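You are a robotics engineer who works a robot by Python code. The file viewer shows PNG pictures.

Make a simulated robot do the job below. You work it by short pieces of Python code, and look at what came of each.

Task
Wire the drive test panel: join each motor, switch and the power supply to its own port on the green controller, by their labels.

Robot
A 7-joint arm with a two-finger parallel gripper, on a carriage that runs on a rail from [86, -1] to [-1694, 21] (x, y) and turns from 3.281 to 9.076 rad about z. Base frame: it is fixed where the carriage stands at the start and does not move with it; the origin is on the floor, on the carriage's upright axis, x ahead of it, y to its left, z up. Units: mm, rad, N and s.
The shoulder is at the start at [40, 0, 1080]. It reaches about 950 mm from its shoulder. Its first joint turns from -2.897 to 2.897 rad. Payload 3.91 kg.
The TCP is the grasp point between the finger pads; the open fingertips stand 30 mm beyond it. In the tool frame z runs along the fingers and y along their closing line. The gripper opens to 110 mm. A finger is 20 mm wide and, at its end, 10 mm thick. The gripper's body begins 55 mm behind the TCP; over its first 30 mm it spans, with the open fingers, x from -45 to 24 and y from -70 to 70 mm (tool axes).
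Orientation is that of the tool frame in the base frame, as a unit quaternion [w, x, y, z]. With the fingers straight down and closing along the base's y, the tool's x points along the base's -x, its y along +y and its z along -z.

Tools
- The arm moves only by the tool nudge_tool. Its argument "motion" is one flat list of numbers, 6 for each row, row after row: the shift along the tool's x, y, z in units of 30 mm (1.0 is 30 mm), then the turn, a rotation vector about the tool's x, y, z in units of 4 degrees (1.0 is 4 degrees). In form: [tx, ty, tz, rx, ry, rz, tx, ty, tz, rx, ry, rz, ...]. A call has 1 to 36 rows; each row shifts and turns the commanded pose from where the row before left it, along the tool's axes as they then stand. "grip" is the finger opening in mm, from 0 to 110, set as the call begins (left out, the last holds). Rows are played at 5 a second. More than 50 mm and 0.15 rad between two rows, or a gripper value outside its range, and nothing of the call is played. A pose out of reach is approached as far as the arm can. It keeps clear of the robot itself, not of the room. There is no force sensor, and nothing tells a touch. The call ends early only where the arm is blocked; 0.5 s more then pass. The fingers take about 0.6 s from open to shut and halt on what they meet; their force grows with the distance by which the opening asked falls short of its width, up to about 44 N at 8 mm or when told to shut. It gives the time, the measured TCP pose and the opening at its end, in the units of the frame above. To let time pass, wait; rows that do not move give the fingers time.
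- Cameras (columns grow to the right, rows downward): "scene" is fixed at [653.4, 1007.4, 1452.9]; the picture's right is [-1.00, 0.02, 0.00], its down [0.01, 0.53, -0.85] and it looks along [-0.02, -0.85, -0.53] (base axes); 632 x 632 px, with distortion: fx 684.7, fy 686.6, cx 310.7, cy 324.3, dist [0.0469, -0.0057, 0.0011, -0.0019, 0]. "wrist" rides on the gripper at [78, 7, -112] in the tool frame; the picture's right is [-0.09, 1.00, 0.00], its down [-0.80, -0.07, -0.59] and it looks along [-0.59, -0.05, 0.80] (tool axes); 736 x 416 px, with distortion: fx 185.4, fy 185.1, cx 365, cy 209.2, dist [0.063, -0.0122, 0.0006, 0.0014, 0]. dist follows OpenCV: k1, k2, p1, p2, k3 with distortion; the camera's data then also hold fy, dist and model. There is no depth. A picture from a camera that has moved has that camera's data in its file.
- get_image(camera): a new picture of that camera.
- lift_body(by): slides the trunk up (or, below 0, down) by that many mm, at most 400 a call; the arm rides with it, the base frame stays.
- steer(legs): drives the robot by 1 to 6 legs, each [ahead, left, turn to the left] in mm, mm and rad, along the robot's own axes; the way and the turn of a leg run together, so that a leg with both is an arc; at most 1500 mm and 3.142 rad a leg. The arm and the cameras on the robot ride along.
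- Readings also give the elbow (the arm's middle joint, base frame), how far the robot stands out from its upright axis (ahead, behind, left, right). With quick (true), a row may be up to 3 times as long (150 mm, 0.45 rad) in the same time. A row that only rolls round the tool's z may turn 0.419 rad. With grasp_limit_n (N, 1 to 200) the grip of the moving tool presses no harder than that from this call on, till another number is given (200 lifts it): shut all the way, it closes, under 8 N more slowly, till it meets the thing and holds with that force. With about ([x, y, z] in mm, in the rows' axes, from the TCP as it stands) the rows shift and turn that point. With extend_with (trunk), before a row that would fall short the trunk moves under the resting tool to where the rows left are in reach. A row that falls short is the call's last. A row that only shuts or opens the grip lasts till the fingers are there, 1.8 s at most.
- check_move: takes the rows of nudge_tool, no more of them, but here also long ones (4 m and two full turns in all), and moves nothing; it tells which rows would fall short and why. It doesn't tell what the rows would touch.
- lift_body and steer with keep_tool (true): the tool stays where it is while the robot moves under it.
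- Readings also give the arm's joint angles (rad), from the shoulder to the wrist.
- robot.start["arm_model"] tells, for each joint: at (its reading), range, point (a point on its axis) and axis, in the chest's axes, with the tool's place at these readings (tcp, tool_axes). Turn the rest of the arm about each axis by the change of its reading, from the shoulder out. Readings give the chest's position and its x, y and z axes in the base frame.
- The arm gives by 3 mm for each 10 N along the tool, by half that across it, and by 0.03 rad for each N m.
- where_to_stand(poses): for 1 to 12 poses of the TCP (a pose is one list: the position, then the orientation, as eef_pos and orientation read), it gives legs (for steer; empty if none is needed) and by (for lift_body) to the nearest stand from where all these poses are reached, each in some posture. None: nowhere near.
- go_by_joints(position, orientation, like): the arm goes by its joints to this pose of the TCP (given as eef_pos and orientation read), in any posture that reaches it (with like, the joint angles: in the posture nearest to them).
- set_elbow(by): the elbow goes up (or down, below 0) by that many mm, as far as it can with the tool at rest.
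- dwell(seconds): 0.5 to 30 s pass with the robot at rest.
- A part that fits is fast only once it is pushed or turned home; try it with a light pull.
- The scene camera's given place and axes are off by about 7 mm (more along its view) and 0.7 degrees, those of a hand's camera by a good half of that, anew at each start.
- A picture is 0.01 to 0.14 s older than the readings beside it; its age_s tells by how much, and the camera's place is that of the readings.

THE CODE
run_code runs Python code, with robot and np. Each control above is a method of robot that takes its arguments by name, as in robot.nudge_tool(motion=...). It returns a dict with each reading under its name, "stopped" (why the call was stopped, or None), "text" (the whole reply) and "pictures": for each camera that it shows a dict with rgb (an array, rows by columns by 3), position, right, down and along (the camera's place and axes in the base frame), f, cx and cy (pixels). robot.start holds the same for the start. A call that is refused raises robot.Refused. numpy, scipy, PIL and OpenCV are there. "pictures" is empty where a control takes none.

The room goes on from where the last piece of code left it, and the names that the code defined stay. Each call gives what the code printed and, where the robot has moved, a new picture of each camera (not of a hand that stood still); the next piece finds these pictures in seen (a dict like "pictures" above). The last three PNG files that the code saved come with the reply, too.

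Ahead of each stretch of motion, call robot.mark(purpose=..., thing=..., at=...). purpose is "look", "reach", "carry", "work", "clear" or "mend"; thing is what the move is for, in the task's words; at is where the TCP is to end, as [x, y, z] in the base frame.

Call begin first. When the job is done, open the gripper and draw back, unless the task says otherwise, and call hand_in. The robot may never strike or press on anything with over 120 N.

Request:
begin()

```text
The code runs in /workdir/runs/start0.
time: 0.0
eef_pos: [397.5, -122.2, 1188.9]
orientation: [0.0, 0.0, 1.0, 0.0]
finger_gap: 110.1
joint angles: [0.223, -0.04, -0.101, 1.902, -0.003, 1.279, -0.325]
elbow: [61.3, -8.6, 1462.2]
trunk travel left (down, up): [-525.0, 65.0]
robot x, y, heading: [-0.6, -0.8, -0.0]
stands out: [447.0, 1905.0, 244.0, 209.0]
chest position: [-0.0, -1.0, 1079.9]
chest axes: [[1.0, 0.0, 0.0], [0.0, 1.0, 0.0], [0.0, 0.0, 1.0]]
at 0 s; pictures: scene, wrist
```

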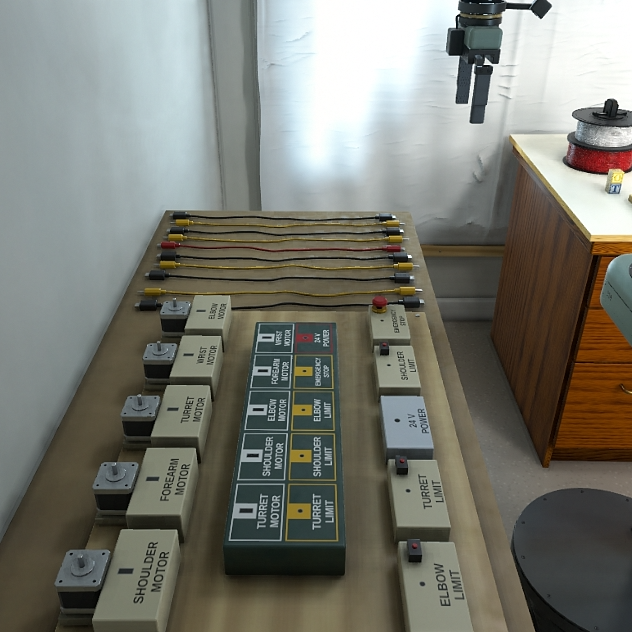

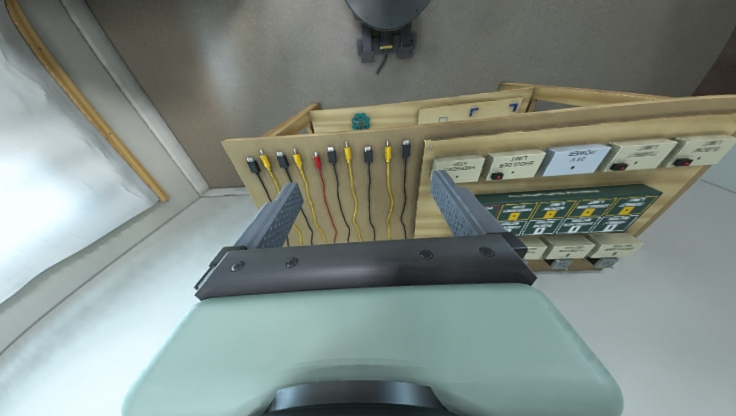

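```python
import cv2, json
from PIL import Image
s=robot.start
for k,v in s.items():
    if k!='pictures': print(k,v)
for c,p in s['pictures'].items():
    print(c,{k:(v if k!='rgb' else v.shape) for k,v in p.items()})
def crop(img,x0,y0,x1,y1,sc,name):
    im=Image.fromarray(img[y0:y1,x0:x1]).resize((int((x1-x0)*sc),int((y1-y0)*sc)),Image.BICUBIC); im.save(name)
S0=s['pictures']['scene']; W0=s['pictures']['wrist']
crop(S0['rgb'],120,195,450,330,4,'a.png')
crop(S0['rgb'],40,280,490,632,3,'b.png')
crop(W0['rgb'],220,100,736,290,3,'c.png')
```

```text
stopped None
text time: 0.0
eef_pos: [397.5, -122.2, 1188.9]
orientation: [0.0, 0.0, 1.0, 0.0]
finger_gap: 110.1
joint angles: [0.223, -0.04, -0.101, 1.902, -0.003, 1.279, -0.325]
elbow: [61.3, -8.6, 1462.2]
trunk travel left (down, up): [-525.0, 65.0]
robot x, y, heading: [-0.6, -0.8, -0.0]
stands out: [447.0, 1905.0, 244.0, 209.0]
chest position: [-0.0, -1.0, 1079.9]
chest axes: [[1.0, 0.0, 0.0], [0.0, 1.0, 0.0], [0.0, 0.0, 1.0]]
time 0.0
eef_pos [397.5, -122.2, 1188.9]
orientation [0.0, 0.0, 1.0, 0.0]
finger_gap 110.1
joint angles [0.223, -0.04, -0.101, 1.902, -0.003, 1.279, -0.325]
elbow [61.3, -8.6, 1462.2]
trunk travel left (down, up) [-525.0, 65.0]
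robot x, y, heading [-0.6, -0.8, -0.0]
stands out [447.0, 1905.0, 244.0, 209.0]
chest position [-0.0, -1.0, 1079.9]
chest axes [[1.0, 0.0, 0.0], [0.0, 1.0, 0.0], [0.0, 0.0, 1.0]]
arm_model {'at': [0.2241, -0.04049, -0.10193, 1.90293, -0.00436, 1.27898, -0.32463], 'range': [[-2.86234, 2.86234], [-1.46608, 2.05949], [-2.56563, 2.56563], [0.03491, 2.56563], [-2.86234, 2.86234], [-2.00713, 2.00713], [-3.00197, 3.00197]], 'point': [[40.0, 0.0, -160.0], [40.0, 0.0, 0.0], [35.5, 1.0, 113.9], [60.8, -8.7, 381.2], [175.6, -47.5, 384.3], [397.8, -122.3, 313.8], [397.8, -122.3, 243.8]], 'axis': [[0.0, 0.0, -1.0], [0.2222, 0.975, 0.0], [-0.0395, 0.009, 0.9992], [0.3201, 0.9474, 0.0041], [0.9077, -0.3055, -0.2877], [0.319, 0.9478, 0.0], [0.0, 0.0, -1.0]], 'slides': [False, False, False, False, False, False, False], 'tcp': [397.8, -122.3, 108.8], 'tool_axes': [[-1.0, 0.0, 0.0], [0.0, 1.0, 0.0], [0.0, 0.0, -1.0]]}
scene {'position': array([ 653.4, 1007.4, 1452.9]), 'right': array([-0.9998,  0.0183,  0.    ]), 'down': array([ 0.0097,  0.5287, -0.8487]), 'along': array([-0.0156, -0.8486, -0.5288]), 'f': 684.7, 'cx': 310.7, 'cy': 324.3, 'fy': 686.6, 'dist': array([ 0.0469, -0.0057,  0.0011, -0.0019,  0.    ]), 'model': 'radial', 'age_s': 0.047, 'rgb': (632, 632, 3)}
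wrist {'position': array([ 318.6, -114.5, 1300.4]), 'right': array([8.86e-02, 9.96e-01, 1.00e-04]), 'down': array([ 0.8011, -0.0713,  0.5944]), 'along': array([ 0.592 , -0.0526, -0.8042]), 'f': 185.4, 'cx': 365.0, 'cy': 209.2, 'fy': 185.1, 'dist': array([ 0.063 , -0.0122,  0.0006,  0.0014,  0.    ]), 'model': 'radial', 'age_s': 0.047, 'rgb': (416, 736, 3)}
at 0 s; pictures: a.png, b.png, c.png
```

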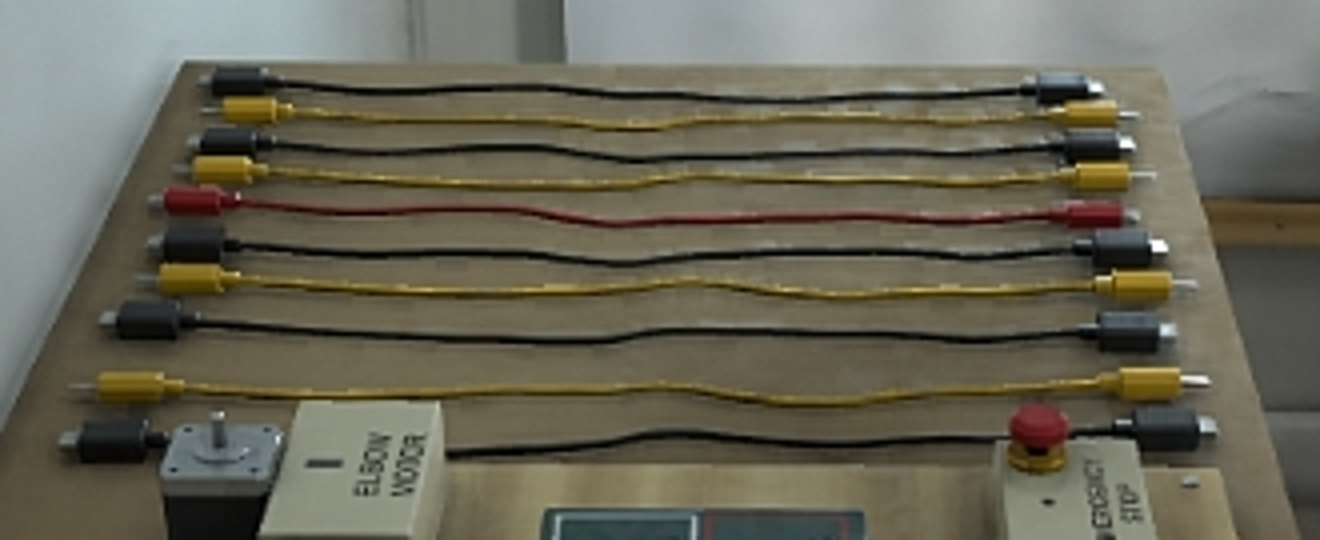

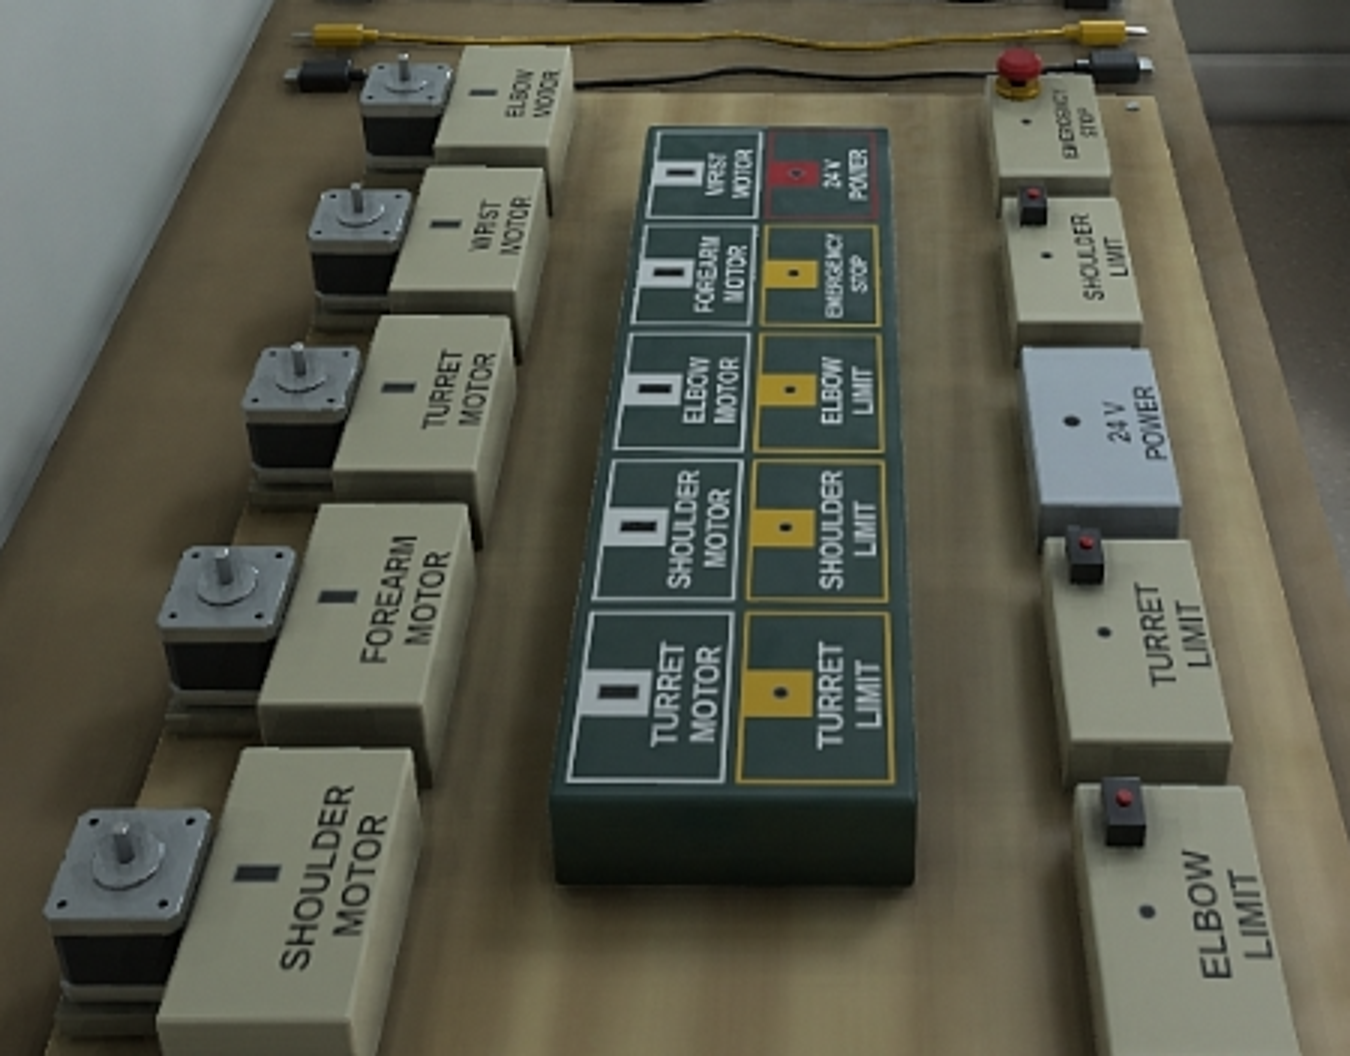

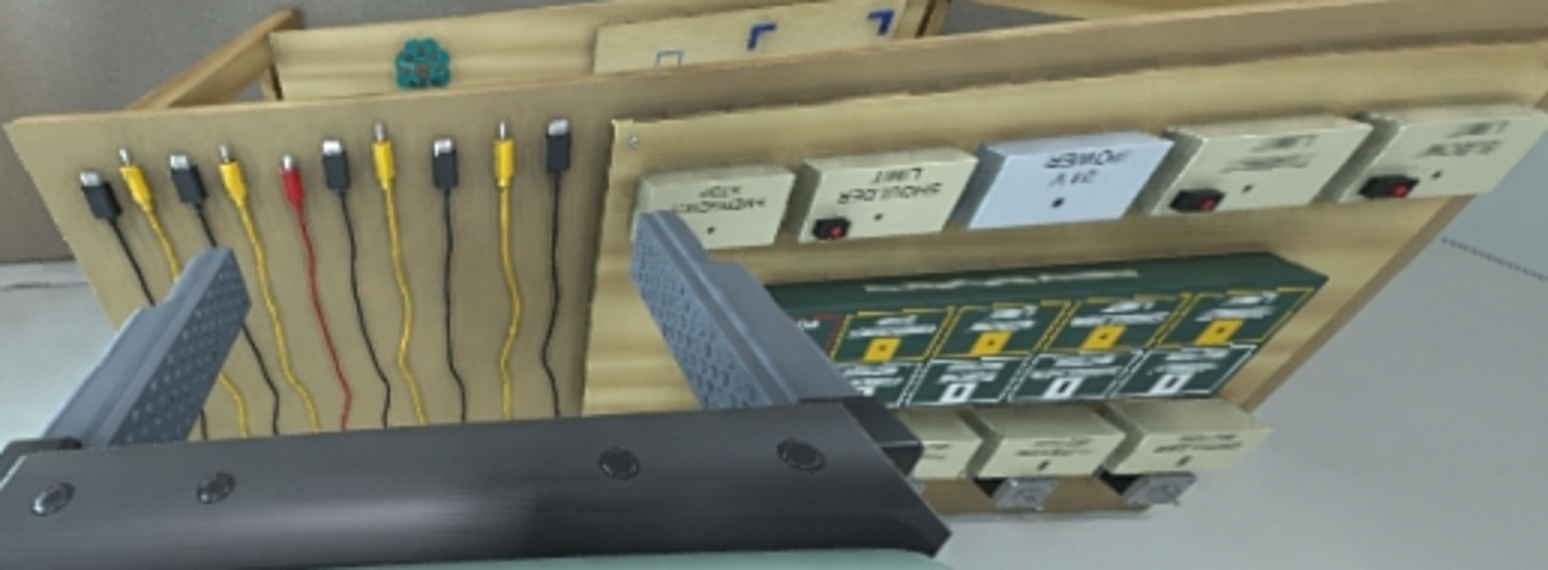

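```python
from scipy.spatial.transform import Rotation as Rot
from scipy.optimize import least_squares
np.set_printoptions(precision=2,suppress=True,linewidth=160)
def camK(p): return np.array([[p['f'],0,p['cx']],[0,p['fy'],p['cy']],[0,0,1.]])
def camR(p):
    M=np.array([p['right'],p['down'],p['along']]).T
    u,_,vt=np.linalg.svd(M); return u@vt
def undist(p,uv):
    uv=np.atleast_2d(np.array(uv,float))
    xd=np.c_[(uv[:,0]-p['cx'])/p['f'],(uv[:,1]-p['cy'])/p['fy']]
    k1,k2,p1,p2,k3=p['dist']; x=xd.copy()
    for i in range(40):
        r2=(x**2).sum(1); rad=1+k1*r2+k2*r2**2+k3*r2**3
        dx=2*p1*x[:,0]*x[:,1]+p2*(r2+2*x[:,0]**2); dy=p1*(r2+2*x[:,1]**2)+2*p2*x[:,0]*x[:,1]
        x=(xd-np.c_[dx,dy])/rad[:,None]
    return x
def ray(p,uv):
    x=undist(p,uv); d=np.c_[x,np.ones(len(x))]@camR(p).T
    return d/np.linalg.norm(d,axis=1)[:,None]
def proj(p,P):
    P=np.atleast_2d(np.array(P,float)); c=(P-p['position'])@camR(p)
    x=c[:,:2]/c[:,2:3]; k1,k2,p1,p2,k3=p['dist']
    r2=(x**2).sum(1); rad=1+k1*r2+k2*r2**2+k3*r2**3
    dx=2*p1*x[:,0]*x[:,1]+p2*(r2+2*x[:,0]**2); dy=p1*(r2+2*x[:,1]**2)+2*p2*x[:,0]*x[:,1]
    xd=x*rad[:,None]+np.c_[dx,dy]
    return np.c_[xd[:,0]*p['f']+p['cx'],xd[:,1]*p['fy']+p['cy']]
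def onz(p,uv,z):
    d=ray(p,uv); t=(z-p['position'][2])/d[:,2]
    return p['position']+d*t[:,None]
def tri(obs):
    A=np.zeros((3,3));b=np.zeros(3)
    for p,uv in obs:
        d=ray(p,uv)[0]; M=np.eye(3)-np.outer(d,d); A+=M; b+=M@p['position']
    X=np.linalg.solve(A,b)
    return X,[float(np.linalg.norm(np.cross(X-p['position'],ray(p,uv)[0]))) for p,uv in obs]
def sb(u,v): return (40+(u+.5)/3-.5,280+(v+.5)/3-.5)
def sa(u,v): return (120+(u+.5)/4-.5,195+(v+.5)/4-.5)
def wc(u,v): return (220+(u+.5)/3-.5,100+(v+.5)/3-.5)
pairs={'estop':(sb(1026,121),wc(711,230)),'shl':(sb(1046,255),wc(879,216)),'24v':(sb(1071,421),wc(1058,202)),'tul':(sb(1104,632),wc(1247,188)),'ell':(sb(1147,911),wc(1437,175)),
'p_estop':(sb(794,273),wc(882,349)),'p_ell':(sb(790,389),wc(990,343)),'p_shl':(sb(785,527),wc(1103,337)),'p_tul':(sb(780,692),wc(1218,331)),
'p_tum':(sb(618,692),wc(1171,381)),'shm':(sb(257,873),wc(1185,461)),'fom':(sb(337,597),wc(1044,465)),
'tablecorner':(sa(1160,68),wc(6,123)),'boardcorner':(sa(1218,467),wc(613,122)),'plug9':(sa(1168,428),wc(558,155)),'plug0':(sa(1063,88),wc(101,200)),'red':(sa(1095,214),wc(292,188))}
for k,(a,b) in pairs.items():
    print(k,*tri([(S0,a),(W0,b)]))
```

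```text
estop [532.52  87.13 890.79] [8.83247185926524, 8.832471859265246]
shl [534.95 209.72 890.34] [7.348228486353472, 7.348228486353184]
24v [537.59 331.91 890.16] [6.310429111724776, 6.310429111724855]
tul [539.99 454.11 890.63] [5.442093491722154, 5.442093491722086]
ell [542.36 576.42 891.61] [4.24759350141295, 4.24759350141275]
p_estop [654.58 243.67 907.57] [7.696187010327131, 7.696187010326935]
p_ell [656.5  327.56 907.34] [6.786951882180767, 6.786951882180668]
p_shl [658.5  412.01 907.31] [5.920639322553508, 5.920639322553375]
p_tul [660.32 495.72 907.31] [5.325788347395552, 5.325788347395498]
p_tum [716.01 494.63 907.25] [4.38836984675884, 4.388369846758934]
shm [824.38 568.45 909.41] [3.9625608338327796, 3.9625608338327196]
fom [822.13 446.46 908.59] [4.805847907709141, 4.805847907708926]
tablecorner [ 412.43 -446.26  852.63] [12.109678450365967, 12.109678450365907]
boardcorner [450.77  11.09 859.11] [8.594533291755162, 8.594533291755216]
plug9 [469.16 -27.99 857.85] [11.919802066030527, 11.919802066030666]
plug0 [ 473.14 -397.02  862.96] [12.31560297693634, 12.315602976936486]
red [ 475.28 -242.81  860.07] [13.023719264920254, 13.023719264920254]
at 0 s; pictures: none, as the robot has not moved
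```

```python
def adj(p,x):
    q=dict(p); R=Rot.from_rotvec(x[3:6]).as_matrix()@camR(p)
    q['position']=p['position']+x[:3]; q['right'],q['down'],q['along']=R.T
    return q
keys=list(pairs)
def res(x):
    s=adj(S0,x[:6]); w=adj(W0,x[6:12]); P=x[12:].reshape(-1,3)
    r=[(proj(s,P)-np.array([pairs[k][0] for k in keys])).ravel()/0.7,(proj(w,P)-np.array([pairs[k][1] for k in keys])).ravel()/0.5,
       x[:3]/5,x[3:6]/0.008,x[6:9]/2.5,x[9:12]/0.004]
    return np.concatenate(r)
x0=np.r_[np.zeros(12),np.array([tri([(S0,pairs[k][0]),(W0,pairs[k][1])])[0] for k in keys]).ravel()]
o=least_squares(res,x0,x_scale='jac'); print(o.cost,o.x[:3],o.x[3:6]*57.3,o.x[6:9],o.x[9:12]*57.3)
for k,P in zip(keys,o.x[12:].reshape(-1,3)): print(k,P)
SC=adj(S0,o.x[:6]); scx=o.x[:6].copy()
near=[(1063,88),(1091,112),(1092,145),(1102,176),(1095,214),(1122,246),(1141,285),(1129,331),(1150,383),(1168,428)]
far=[(240,80),(250,109),(228,142),(222,169),(193,201),(193,243),(191,278),(148,320),(132,386),(113,441)]
for a,b in zip(near,far):
    A=onz(SC,sa(*a),858)[0];B=onz(SC,sa(*b),858)[0]; print(A,B,np.linalg.norm(A-B))
print('table corners',onz(SC,sa(183,62),850),onz(SC,sa(1160,68),850))
for n,uv in dict(elm=(483,92),wrm=(446,224),tum=(399,387),fom=(337,597),shm=(257,873)).items(): print(n,onz(SC,sb(*uv),909))
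for n,uv in dict(wrm=(683,173),fom=(669,272),elm=(654,388),shm=(638,527),tum=(618,692),v24=(796,173)).items(): print('p',n,onz(SC,sb(*uv),907))
print('ctrl',onz(SC,[sb(648,128),sb(888,128),sb(916,796),sb(551,796)],907))
print('fom box',onz(SC,[sb(319,504),sb(468,504),sb(422,704),sb(259,704)],909))
print('24 box',onz(SC,[sb(1021,349),sb(1150,349),sb(1180,506),sb(1039,506)],890))
print('estop box',onz(SC,[sb(986,75),sb(1096,75),sb(1111,176),sb(998,176)],890))
def ortho(p,z,x0,x1,y0,y1,sc):
    # rows: x from x1 down to x0 ; cols: y from y1 down to y0  (as seen from the robot)
    xs=np.arange(x1,x0,-1/sc); ys=np.arange(y1,y0,-1/sc)
    X,Y=np.meshgrid(xs,ys,indexing='ij')
    P=np.c_[X.ravel(),Y.ravel(),np.full(X.size,z)]
    uv=proj(p,P); c=(P-p['position'])@camR(p); bad=(c[:,2]<1)|(np.hypot(c[:,0],c[:,1])>2.2*c[:,2])
    uv[bad]=-10
    uv=uv.reshape(X.shape+(2,)).astype(np.float32)
    return cv2.remap(p['rgb'],uv[...,0],uv[...,1],cv2.INTER_CUBIC)
Image.fromarray(ortho(SC,858,380,1020,-480,720,1.3)).save('a.png')
Image.fromarray(ortho(SC,907,380,1020,-50,720,1.8)).save('b.png')
```

```text
9.069127506401523 [ 1.64 -0.7   1.47] [-0.3  -0.05  0.82] [-0.41  0.17 -0.37] [ 0.01  0.02 -0.13]
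estop [539.99  83.83 893.6 ]
shl [541.41 205.96 893.32]
24v [543.14 327.54 892.96]
tul [544.67 449.19 892.99]
ell [546.32 571.31 893.58]
p_estop [661.55 241.69 909.19]
p_ell [662.74 325.31 909.04]
p_shl [664.07 409.45 908.97]
p_tul [665.19 492.85 908.76]
p_tum [721.57 492.72 908.81]
shm [829.93 567.77 910.21]
fom [828.79 446.03 909.56]
tablecorner [ 423.03 -454.41  852.99]
boardcorner [458.3    7.33 863.49]
plug9 [477.33 -31.82 861.6 ]
plug0 [ 484.52 -405.92  862.08]
red [ 485.46 -247.67  861.9 ]
[ 483.69 -416.45  858.  ] [ 942.58 -429.46  858.  ] 459.07888762348097
[ 471.63 -382.97  858.  ] [ 930.77 -388.86  858.  ] 459.171992217577
[ 475.72 -339.08  858.  ] [ 935.63 -344.81  858.  ] 459.9413137948255
[ 474.67 -299.74  858.  ] [ 933.19 -310.37  858.  ] 458.6433654775056
[ 483.19 -253.99  858.  ] [ 941.52 -271.3   858.  ] 458.6561160039551
[ 473.75 -217.22  858.  ] [ 933.15 -222.67  858.  ] 459.430151943558
[ 469.51 -174.64  858.  ] [ 927.5  -184.28  858.  ] 458.0967593982126
[ 480.83 -127.35  858.  ] [ 940.   -140.64  858.  ] 459.36219519768775
[477.25 -77.14 858.  ] [935.23 -76.73 858.  ] 457.9813483036498
[474.41 -36.33 858.  ] [933.98 -27.47 858.  ] 459.64931113746064
table corners [[ 983.12 -475.15  850.  ]] [[ 423.09 -464.19  850.  ]]
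elm [[824.41  78.49 909.  ]]
wrm [[825.53 200.99 909.  ]]
tum [[827.1  322.73 909.  ]]
fom [[829.07 445.35 909.  ]]
shm [[830.37 566.75 909.  ]]
p wrm [[716.29 154.2  907.  ]]
p fom [[718.5  237.81 907.  ]]
p elm [[720.1  321.85 907.  ]]
p shm [[720.92 406.92 907.  ]]
p tum [[722.06 490.82 907.  ]]
p v24 [[660.61 154.53 907.  ]]
ctrl [[736.25 111.72 907.  ]
 [613.77 112.41 907.  ]
 [619.33 536.92 907.  ]
 [740.71 535.97 907.  ]]
fom box [[845.95 394.78 909.  ]
 [787.96 395.45 909.  ]
 [789.46 497.42 909.  ]
 [845.9  496.61 909.  ]]
24 box [[559.58 273.9  890.  ]
 [501.89 274.09 890.  ]
 [504.69 377.06 890.  ]
 [561.66 376.94 890.  ]]
estop box [[556.7   29.3  890.  ]
 [496.31  29.64 890.  ]
 [501.1  131.69 890.  ]
 [558.35 131.42 890.  ]]
at 0 s; pictures: a.png, b.png
```

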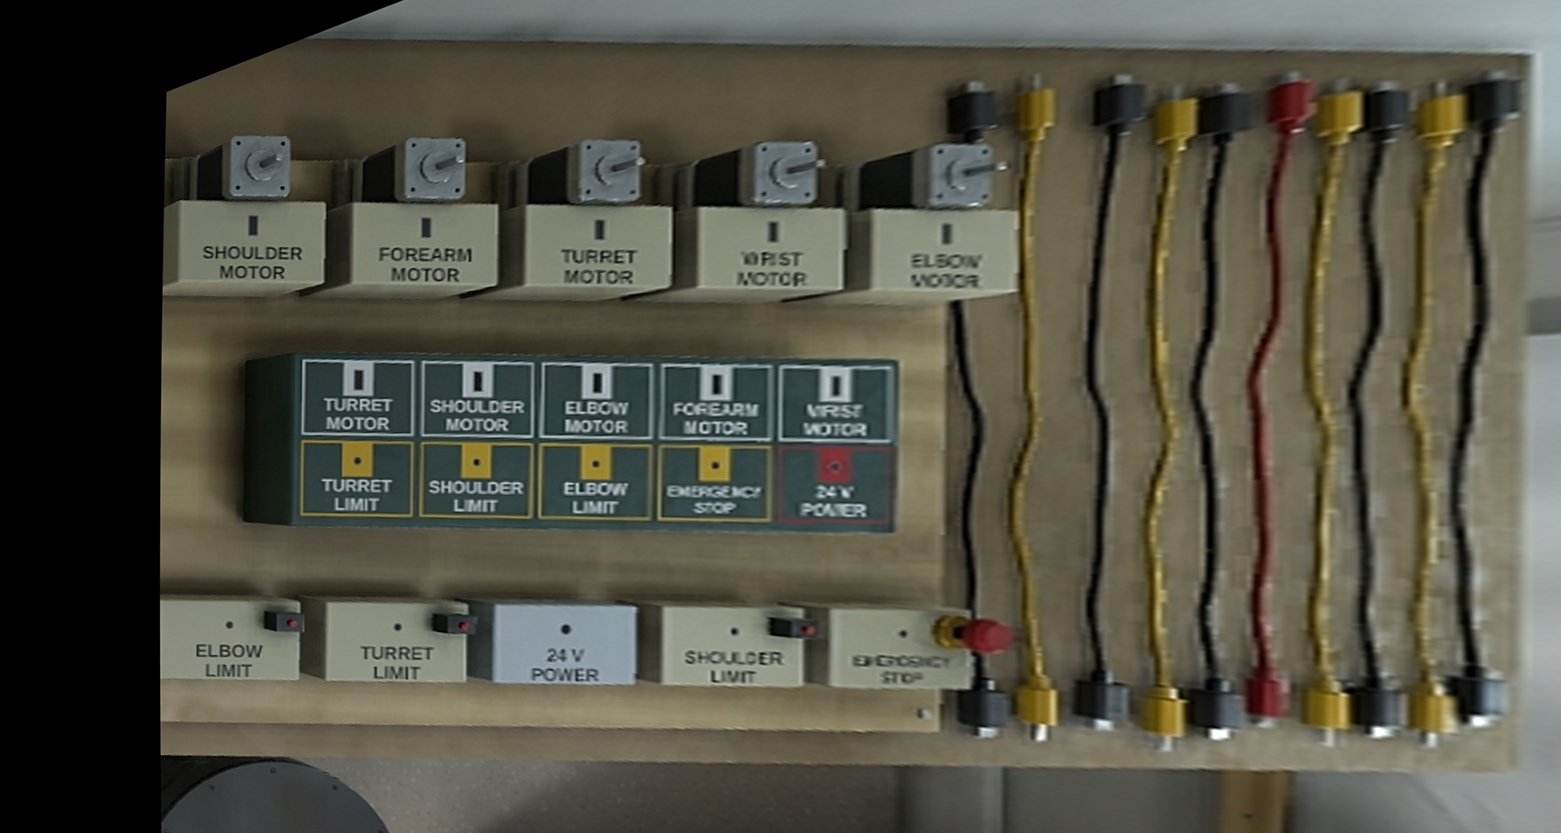

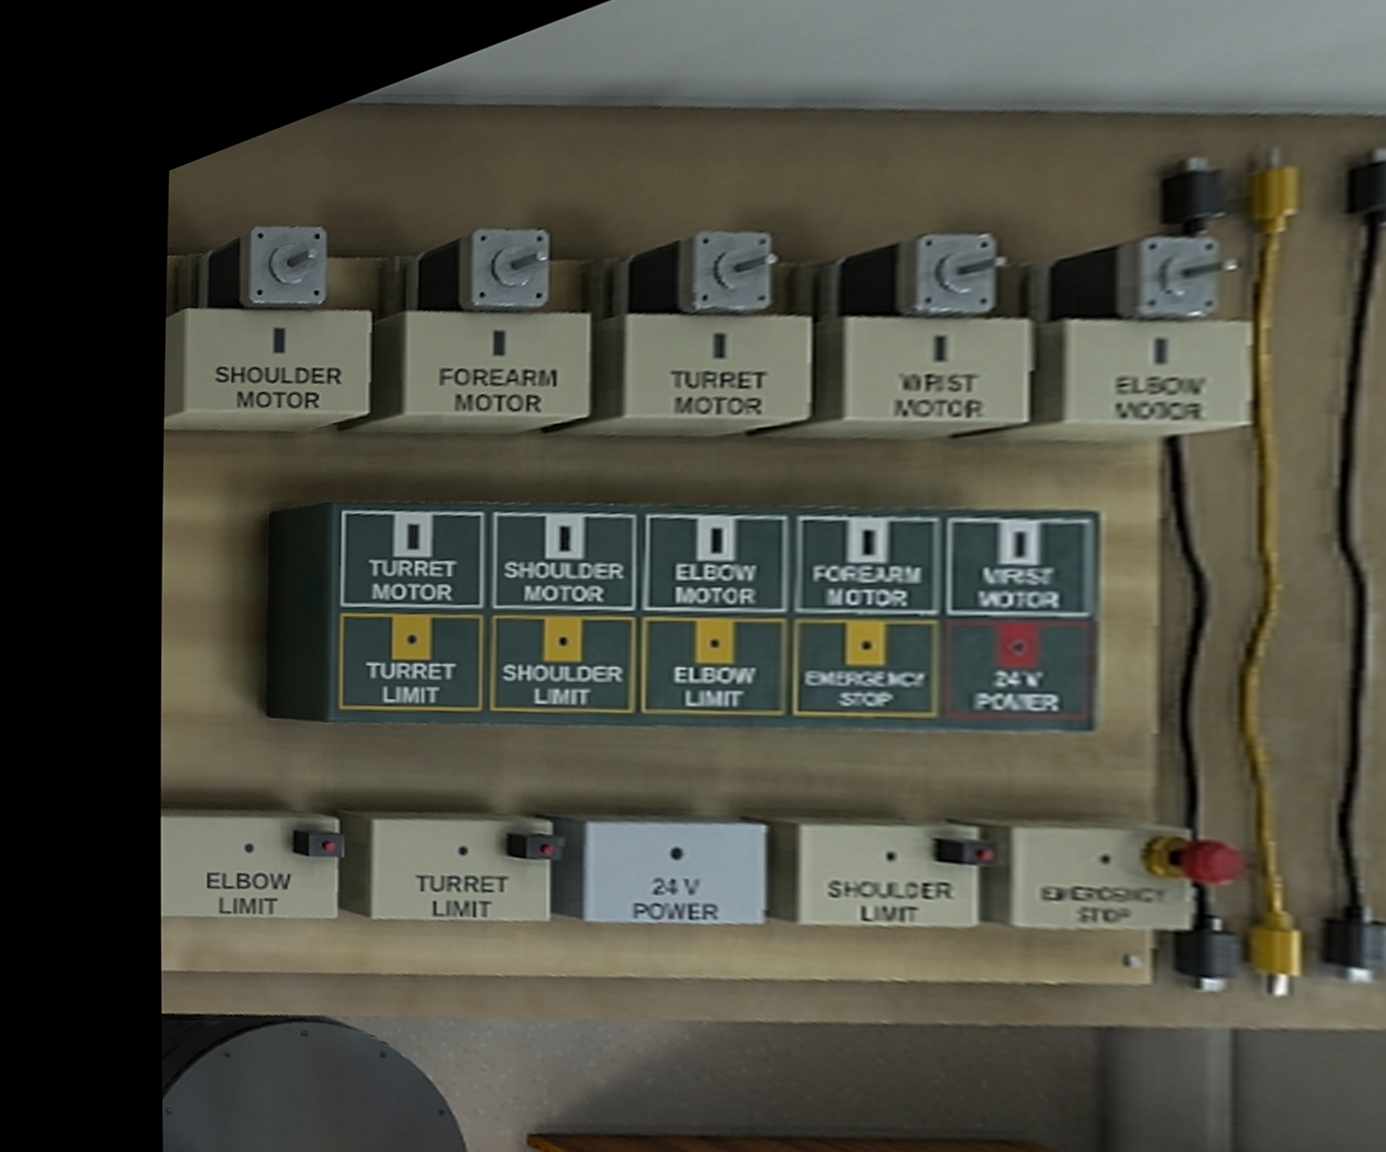

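```python
imgs=[robot.get_image(camera='scene')['pictures']['scene']['rgb'].astype(float) for i in range(6)]
Sm=np.clip(np.mean(imgs,0),0,255).astype(np.uint8)
imgs=[robot.get_image(camera='wrist')['pictures']['wrist']['rgb'].astype(float) for i in range(6)]
Wm=np.clip(np.mean(imgs,0),0,255).astype(np.uint8)
print(np.std(imgs,0).mean())
crop(Sm,420,0,580,140,7,'a.png')
crop(Sm,360,205,440,320,10,'b.png')
crop(Wm,235,130,425,200,8,'c.png')
print(proj(SC,[[397.5,-122.2,1188.9],[397.5,-122.2+55,1158.9],[397.5,-122.2-55,1158.9],[318.6,-114.5,1300.4]]))
```

```text
3.2139641686183533
[[468.92  94.43]
 [473.56 123.02]
 [460.22 104.96]
 [532.21  17.79]]
at 0 s; pictures: a.png, b.png, c.png
```

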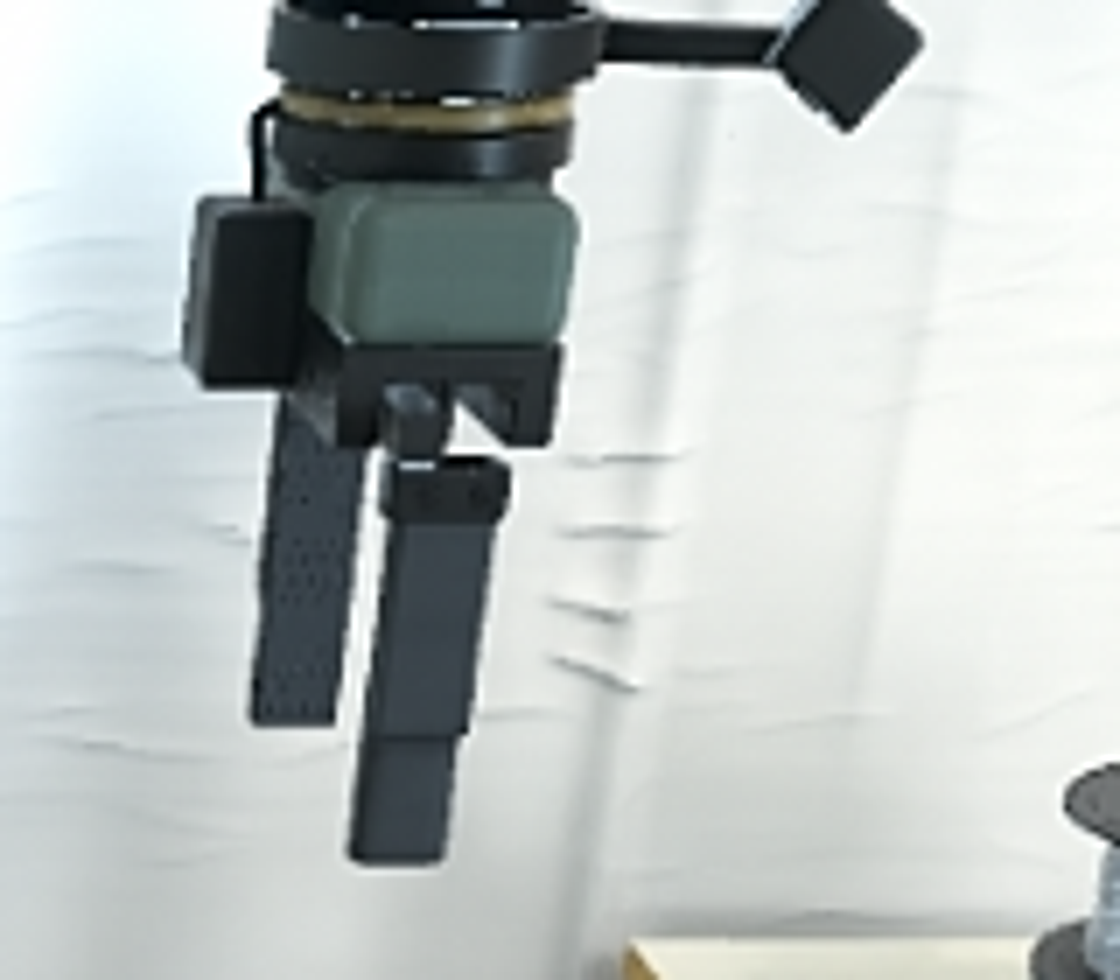

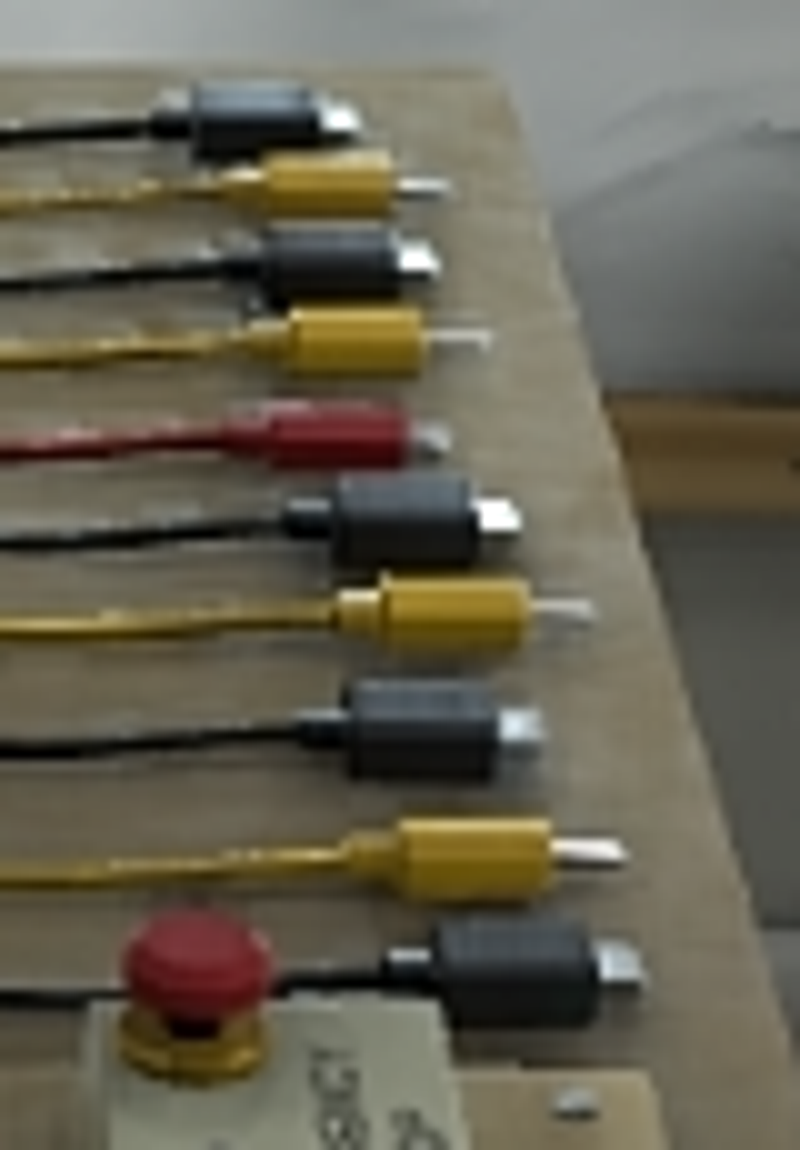

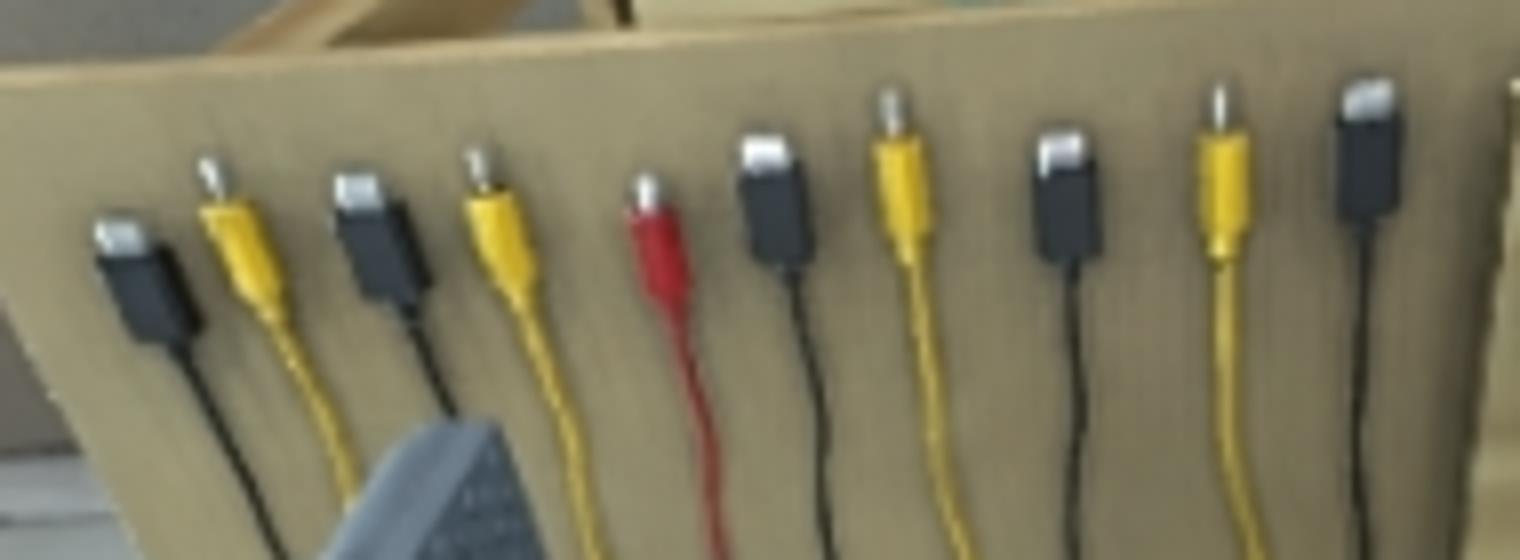

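```python
AM=robot.start['arm_model']
Q0=np.array(AM['at']); QR=np.array(AM['range']); JP=np.array(AM['point']); JA=np.array(AM['axis']); JA/=np.linalg.norm(JA,axis=1)[:,None]
def fk(q,chest=(0,0,1080.),head=0.,full=False):
    R=Rot.from_rotvec([0,0,head]).as_matrix(); t=np.array(chest,float); pts=[];axs=[]
    for i in range(7):
        pts.append(R@JP[i]+t); axs.append(R@JA[i])
        Ri=Rot.from_rotvec(JA[i]*(q[i]-Q0[i])).as_matrix()
        t=t+R@(JP[i]-Ri@JP[i]); R=R@Ri
    p=R@np.array(AM['tcp'])+t; Rt=R@np.array(AM['tool_axes']).T
    return (p,Rt,np.array(pts),np.array(axs)) if full else (p,Rt)
def q2R(q): return Rot.from_quat([q[1],q[2],q[3],q[0]]).as_matrix()
def R2q(R):
    x=Rot.from_matrix(R).as_quat(); return [float(x[3]),float(x[0]),float(x[1]),float(x[2])]
def toolR(az,tilt):
    """camera side toward azimuth az (deg); tilt>0: fingers point toward az (pick-up), tilt<0: away from it (plugging)."""
    a=np.radians(az); t=np.radians(tilt); u=np.array([np.cos(a),np.sin(a),0]); dn=np.array([0,0,-1.])
    z=dn*np.cos(t)+u*np.sin(t); x=u*np.cos(t)-dn*np.sin(t)
    return np.array([x,np.cross(z,x),z]).T
print(toolR(180,0))
for q4 in [0.035,0.1,0.2,0.3,0.4,0.5,0.6]:
    q=Q0.copy(); q[3]=q4; _,_,P,_=fk(q,full=True); print(q4,np.linalg.norm(P[5]-P[1]))
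def pose(G,R,g=(0,0,22)): 
    return [float(v) for v in np.array(G)-R@np.array(g)]+R2q(R)
for name,G,az,t in [('SH y45',(830,567,927),270,-45),('SH y80',(830,567,927),270,-80),('SH x55',(830,567,927),180,-55),('SH x60',(830,567,927),180,-60),('SH x65',(830,567,927),180,-65),('SH x70',(830,567,927),180,-70),('SH x80',(830,567,927),180,-80),('SH x90',(830,567,927),180,-90),
   ('FO y45',(829,445,927),270,-45),('FO y55',(829,445,927),270,-55),('FO y60',(829,445,927),270,-60),('FO y70',(829,445,927),270,-70),('FO x45',(829,445,927),180,-45),('TU y45',(827,323,927),270,-45),('TU y40',(827,323,927),270,-40),('WR',(825,201,927),270,-40),('EL',(824,79,927),270,-40),('pick',(477,-32,858),180,45)]:
    R=toolR(az,t); ps=pose(G,R,(0,0,28)); w=np.array(ps[:3])-205*R[:,2]
    r=robot.where_to_stand(poses=[ps]); print(name,round(np.hypot(w[0]-86,w[1]+1)-40,1),r['text'].replace('\n',' | '))
```

```text
[[-1.  0.  0.]
 [ 0.  1.  0.]
 [ 0.  0. -1.]]
0.035 741.18386263983
0.1 742.8283652784181
0.2 743.8271710108032
0.3 742.96812826391
0.4 740.25338883085
0.5 735.6897529316236
0.6 729.2886526296046
SH y45 806.3 legs: None | by: None
SH y80 777.4 legs: None | by: None
SH x55 752.8 legs: None | by: None
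SH x60 745.3 legs: None | by: None
SH x65 738.8 legs: None | by: None
SH x70 733.5 legs: None | by: None
SH x80 726.4 legs: None | by: None
SH x90 724.0 legs: None | by: None
FO y45 754.4 legs: None | by: None
FO y55 745.6 legs: None | by: None
FO y60 742.1 legs: None | by: None
FO y70 736.9 legs: None | by: None
FO x45 690.3 legs: [[90.5, -1.1, 0.0]] | by: 0.0
TU y45 717.9 legs: None | by: None
TU y40 721.2 legs: None | by: None
WR 700.8 legs: [[90.5, -1.1, 0.0]] | by: 0.0
EL 701.3 legs: [[90.5, -1.1, 0.0]] | by: 0.0
pick 516.6 legs: [[65.5, -0.8, 0.0]] | by: 0.0
at 0 s; pictures: scene, wrist
```

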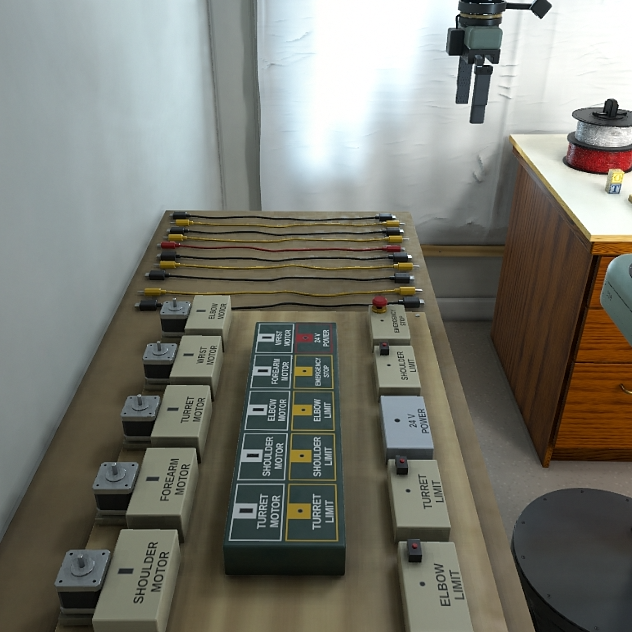

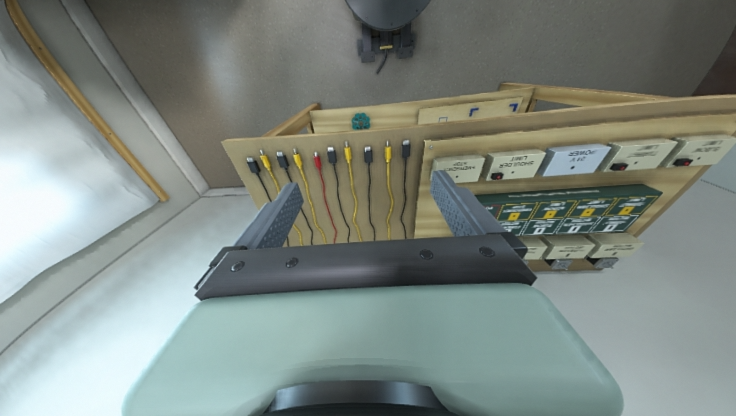

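```python
def rows_between(p0,R0,p1,R1,n=1):
    rows=[]; rv=Rot.from_matrix(R0.T@R1).as_rotvec(); p=np.array(p0,float);R=R0
    for i in range(1,n+1):
        pn=np.array(p0)+(np.array(p1)-np.array(p0))*i/n; Rn=R0@Rot.from_rotvec(rv*i/n).as_matrix()
        rows+=list(R.T@(pn-p)/30)+list(np.degrees(Rot.from_matrix(R.T@Rn).as_rotvec())/4); p,R=pn,Rn
    return [float(v) for v in rows]
pc=np.array(s['eef_pos']); Rc=q2R(s['orientation'])
for az,t in [(180-40,-65),(270,-55)]:
  for d in [715,725,732,736,739,742,744]:
    R=toolR(az,t); w=np.array([40+d,0,1060.]); p=w+205*R[:,2]
    r=robot.check_move(motion=rows_between(pc,Rc,p,R,12)); print(az,t,d,r['text'].replace('\n',' | '))
```

```text
140 -65 715 every row is in reach
140 -65 725 every row is in reach
140 -65 732 every row is in reach
140 -65 736 every row is in reach
140 -65 739 every row is in reach
140 -65 742 every row is in reach
140 -65 744 every row is in reach
270 -55 715 every row is in reach
270 -55 725 every row is in reach
270 -55 732 every row is in reach
270 -55 736 every row is in reach
270 -55 739 every row is in reach
270 -55 742 every row is in reach
270 -55 744 every row is in reach
at 0 s; pictures: scene, wrist
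```

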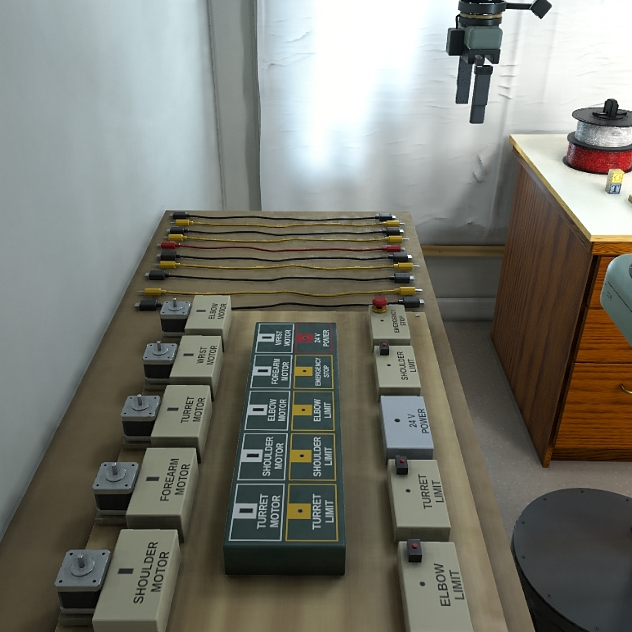

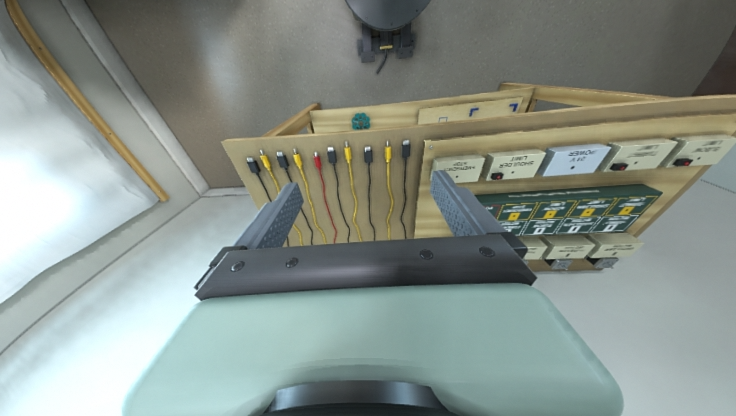

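```python
for az,t in [(180-40,-65)]:
  for d in [746,748,752,760]:
    R=toolR(az,t); w=np.array([40+d,0,1060.]); p=w+205*R[:,2]
    r=robot.check_move(motion=rows_between(pc,Rc,p,R,12)); print(az,t,d,r['text'].replace('\n',' | '))
def ik_step(q,p,R,chest,head,it=60):
    q=q.copy()
    for i in range(it):
        pp,RR,P,A=fk(q,chest,head,True)
        e=np.r_[(p-pp)/300,Rot.from_matrix(R@RR.T).as_rotvec()]
        if np.linalg.norm(e)<1e-4: break
        J=np.r_[np.cross(A,pp-P).T/300,A.T]
        dq=J.T@np.linalg.solve(J@J.T+1e-4*np.eye(6),e)
        dq*=min(1,0.2/np.abs(dq).max()); q=np.clip(q+dq,QR[:,0],QR[:,1])
    return q,np.linalg.norm(e[:3])*300,np.linalg.norm(e[3:])
def ik_path(q,poses,chest,head,n=12):
    p0,R0=fk(q,chest,head)
    for name,p1,R1 in poses:
        rv=Rot.from_matrix(R0.T@R1).as_rotvec()
        for i in range(1,n+1):
            q,ep,er=ik_step(q,p0+(p1-p0)*i/n,R0@Rot.from_rotvec(rv*i/n).as_matrix(),chest,head)
        print(name,q,round(ep,1),round(er,3),'elbow',fk(q,chest,head,True)[2][3]); p0,R0=p1,R1
    return q
def gp(name,G,az,t,g=24): 
    R=toolR(az,t); return (name,np.array(G,float)-g*R[:,2],R)
seq=[gp('pick',(477,-32,858),180,45),gp('up',(560,50,1150),200,0),gp('port',(721,407,927),270,-45),gp('regrasp',(721,407,930),180,-65),gp('shm',(830,567,930),180,-65,28),gp('B',(690,200,915),270,45),gp('port',(721,407,927),270,-45),gp('pick',(477,-77,858),180,45),gp('tul',(545,449,910),180,-45),gp('pick0',(484,-416,858),180,45),gp('tum',(827,323,927),270,-45),gp('B',(700,-100,858),270,45)]
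for head in [0.0,0.6]:
    print(head); ik_path(Q0.copy(),seq,(88,-1,1080),head)
```

```text
140 -65 746 would fall short: row 12 (row 12: the arm is stretched; short by 3.0 mm and 0.0 rad; no clear posture reaches the last pose from here; with extend_with the robot looks for a place from which the rows are in reach)
140 -65 748 would fall short: row 12 (row 12: the arm is stretched; short by 5.0 mm and 0.017 rad; no clear posture reaches the last pose from here; with extend_with the robot looks for a place from which the rows are in reach)
140 -65 752 would fall short: row 12 (row 12: the arm is stretched; short by 10.0 mm and 0.017 rad; no clear posture reaches the last pose from here; with extend_with the robot looks for a place from which the rows are in reach)
140 -65 760 would fall short: row 12 (row 12: the arm is stretched; short by 19.0 mm and 0.035 rad; no clear posture reaches the last pose from here; with extend_with the robot looks for a place from which the rows are in reach)
0.0
pick [ 0.06  0.81 -0.    1.82 -0.04  1.3  -0.03] 0.0 0.0 elbow [ 428.93  -18.38 1314.43]
up [-0.    0.11  0.12  1.77 -0.01  1.26 -0.22] 0.0 0.0 elbow [ 208.72    4.02 1453.2 ]
port [-0.03  1.05  0.66  1.26  0.29  0.67 -1.46] 0.0 0.0 elbow [ 471.14   33.9  1243.88]
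regrasp [-0.29  1.06  0.78  1.63  0.91 -1.21 -0.95] 0.0 0.0 elbow [ 451.17  122.46 1241.68]
shm [-0.82  1.62  0.8   0.08  1.23 -0.91 -1.79] 12.3 0.011 elbow [ 365.31  294.89 1035.81]
B [-2.86  1.96  1.6   0.03  1.91 -2.01 -3.  ] 1140.4 1.122 elbow [-221.43   59.88  938.54]
port [-2.86  2.06  1.56  0.03  1.73 -2.01 -3.  ] 1162.5 2.011 elbow [-204.82   55.1   901.38]
pick [-2.86  1.92  1.56  0.03  1.62 -2.01 -3.  ] 946.7 2.783 elbow [-226.14   61.22  951.42]
tul [-2.86  1.71  1.73  0.03  1.74 -1.93 -3.  ] 1097.7 2.981 elbow [-244.98   67.13 1034.59]
pick0 [-2.86  0.99  2.54  0.03  2.73 -1.47 -3.  ] 1293.2 2.59 elbow [-167.05   61.47 1314.23]
tum [-2.86  1.67  2.53  0.03  2.59 -0.72 -3.  ] 1607.8 2.071 elbow [-244.42   83.2  1074.64]
B [-2.86  1.36  2.57  0.03  2.67 -1.04 -3.  ] 1485.5 1.802 elbow [-228.69   79.88 1189.77]
0.6
pick [ 0.5   0.85 -0.27  1.78  0.09  1.32 -0.22] 0.0 0.0 elbow [ 428.87   43.46 1304.88]
up [ 0.34  0.13 -0.22  1.75  0.03  1.26 -0.31] 0.0 0.0 elbow [ 205.77   35.78 1452.07]
port [ 0.46  0.97  0.38  1.27  0.64  0.76 -1.69] 0.0 0.0 elbow [ 449.62   82.42 1264.76]
regrasp [ 0.56  1.33  1.19  1.67  0.64 -1.45 -1.2 ] 0.0 0.0 elbow [ 492.03   69.74 1156.46]
shm [-0.05  1.57  1.22  0.4   0.76 -1.02 -1.68] 0.0 0.0 elbow [ 402.61  279.12 1065.92]
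B [ 0.57  1.34  1.17  1.14  1.58 -2.01 -3.  ] 1.3 0.67 elbow [ 493.04   67.95 1152.55]
port [ 0.78  1.87  2.05  1.27  1.57 -1.27 -3.  ] 0.0 0.766 elbow [489.1  -12.4  984.21]
pick [ 1.63  1.58  1.42  1.76  2.08 -2.01 -2.33] 0.0 0.0 elbow [ 347.73 -285.59 1072.08]
tul [ 0.44  1.3   1.33  1.87  1.06 -1.61 -1.08] 0.0 0.0 elbow [ 479.33  115.07 1173.21]
pick0 [ 1.74  1.47  1.17  0.99  1.73 -2.01 -3.  ] 13.1 0.376 elbow [ 311.57 -308.42 1104.55]
tum [ 0.67  1.78  2.26  0.72  1.58 -1.43 -3.  ] 0.1 1.192 elbow [ 498.57   23.8  1022.83]
B [ 1.08  1.15  0.86  1.54  1.56 -1.54 -3.  ] 0.0 0.793 elbow [ 451.22 -116.79 1212.79]
at 0 s; pictures: scene, wrist
```

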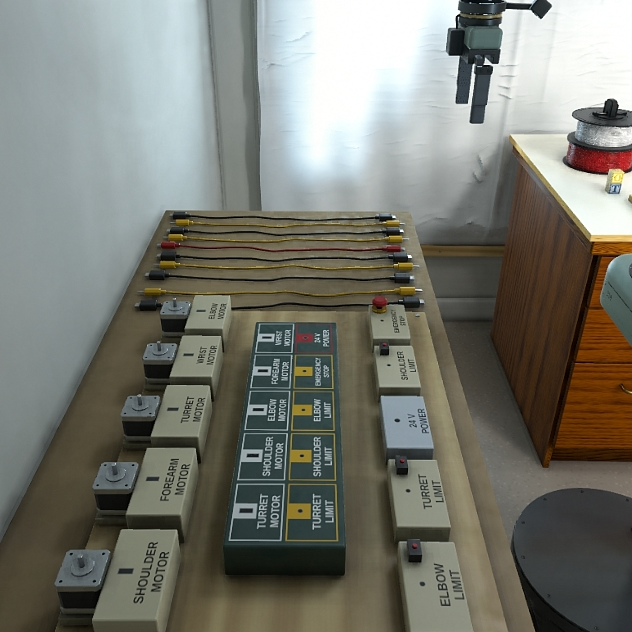

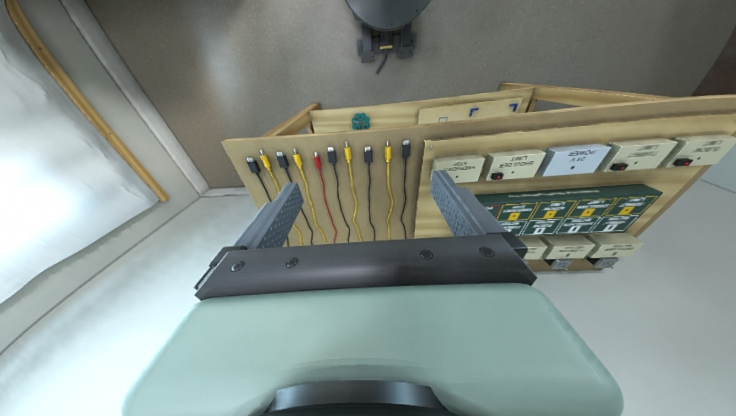

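```python
robot.mark(purpose='reach',thing='black lead for the shoulder motor',at=[397,-122,1189])
r=robot.steer(legs=[[90.5,-1.1,0.0],[0,0,0.62]],keep_tool=True)
print(r['text'])
```

```text
time: 7.7
eef_pos: [399.0, -116.6, 1189.3]
orientation: [0.001, -0.009, 1.0, -0.001]
finger_gap: 110.1
joint angles: [0.532, -0.253, -0.466, 2.077, -0.119, 1.29, -0.339]
elbow: [62.8, 0.0, 1455.5]
trunk travel left (down, up): [-525.0, 65.0]
robot x, y, heading: [90.7, -0.9, 0.636]
stands out: [235.0, 1662.0, 1295.0, 340.0]
chest position: [90.2, -1.2, 1080.0]
chest axes: [[0.8055, 0.5926, 0.0], [-0.5926, 0.8055, 0.0], [0.0, 0.0, 1.0]]
at 8 s; pictures: scene, wrist
```

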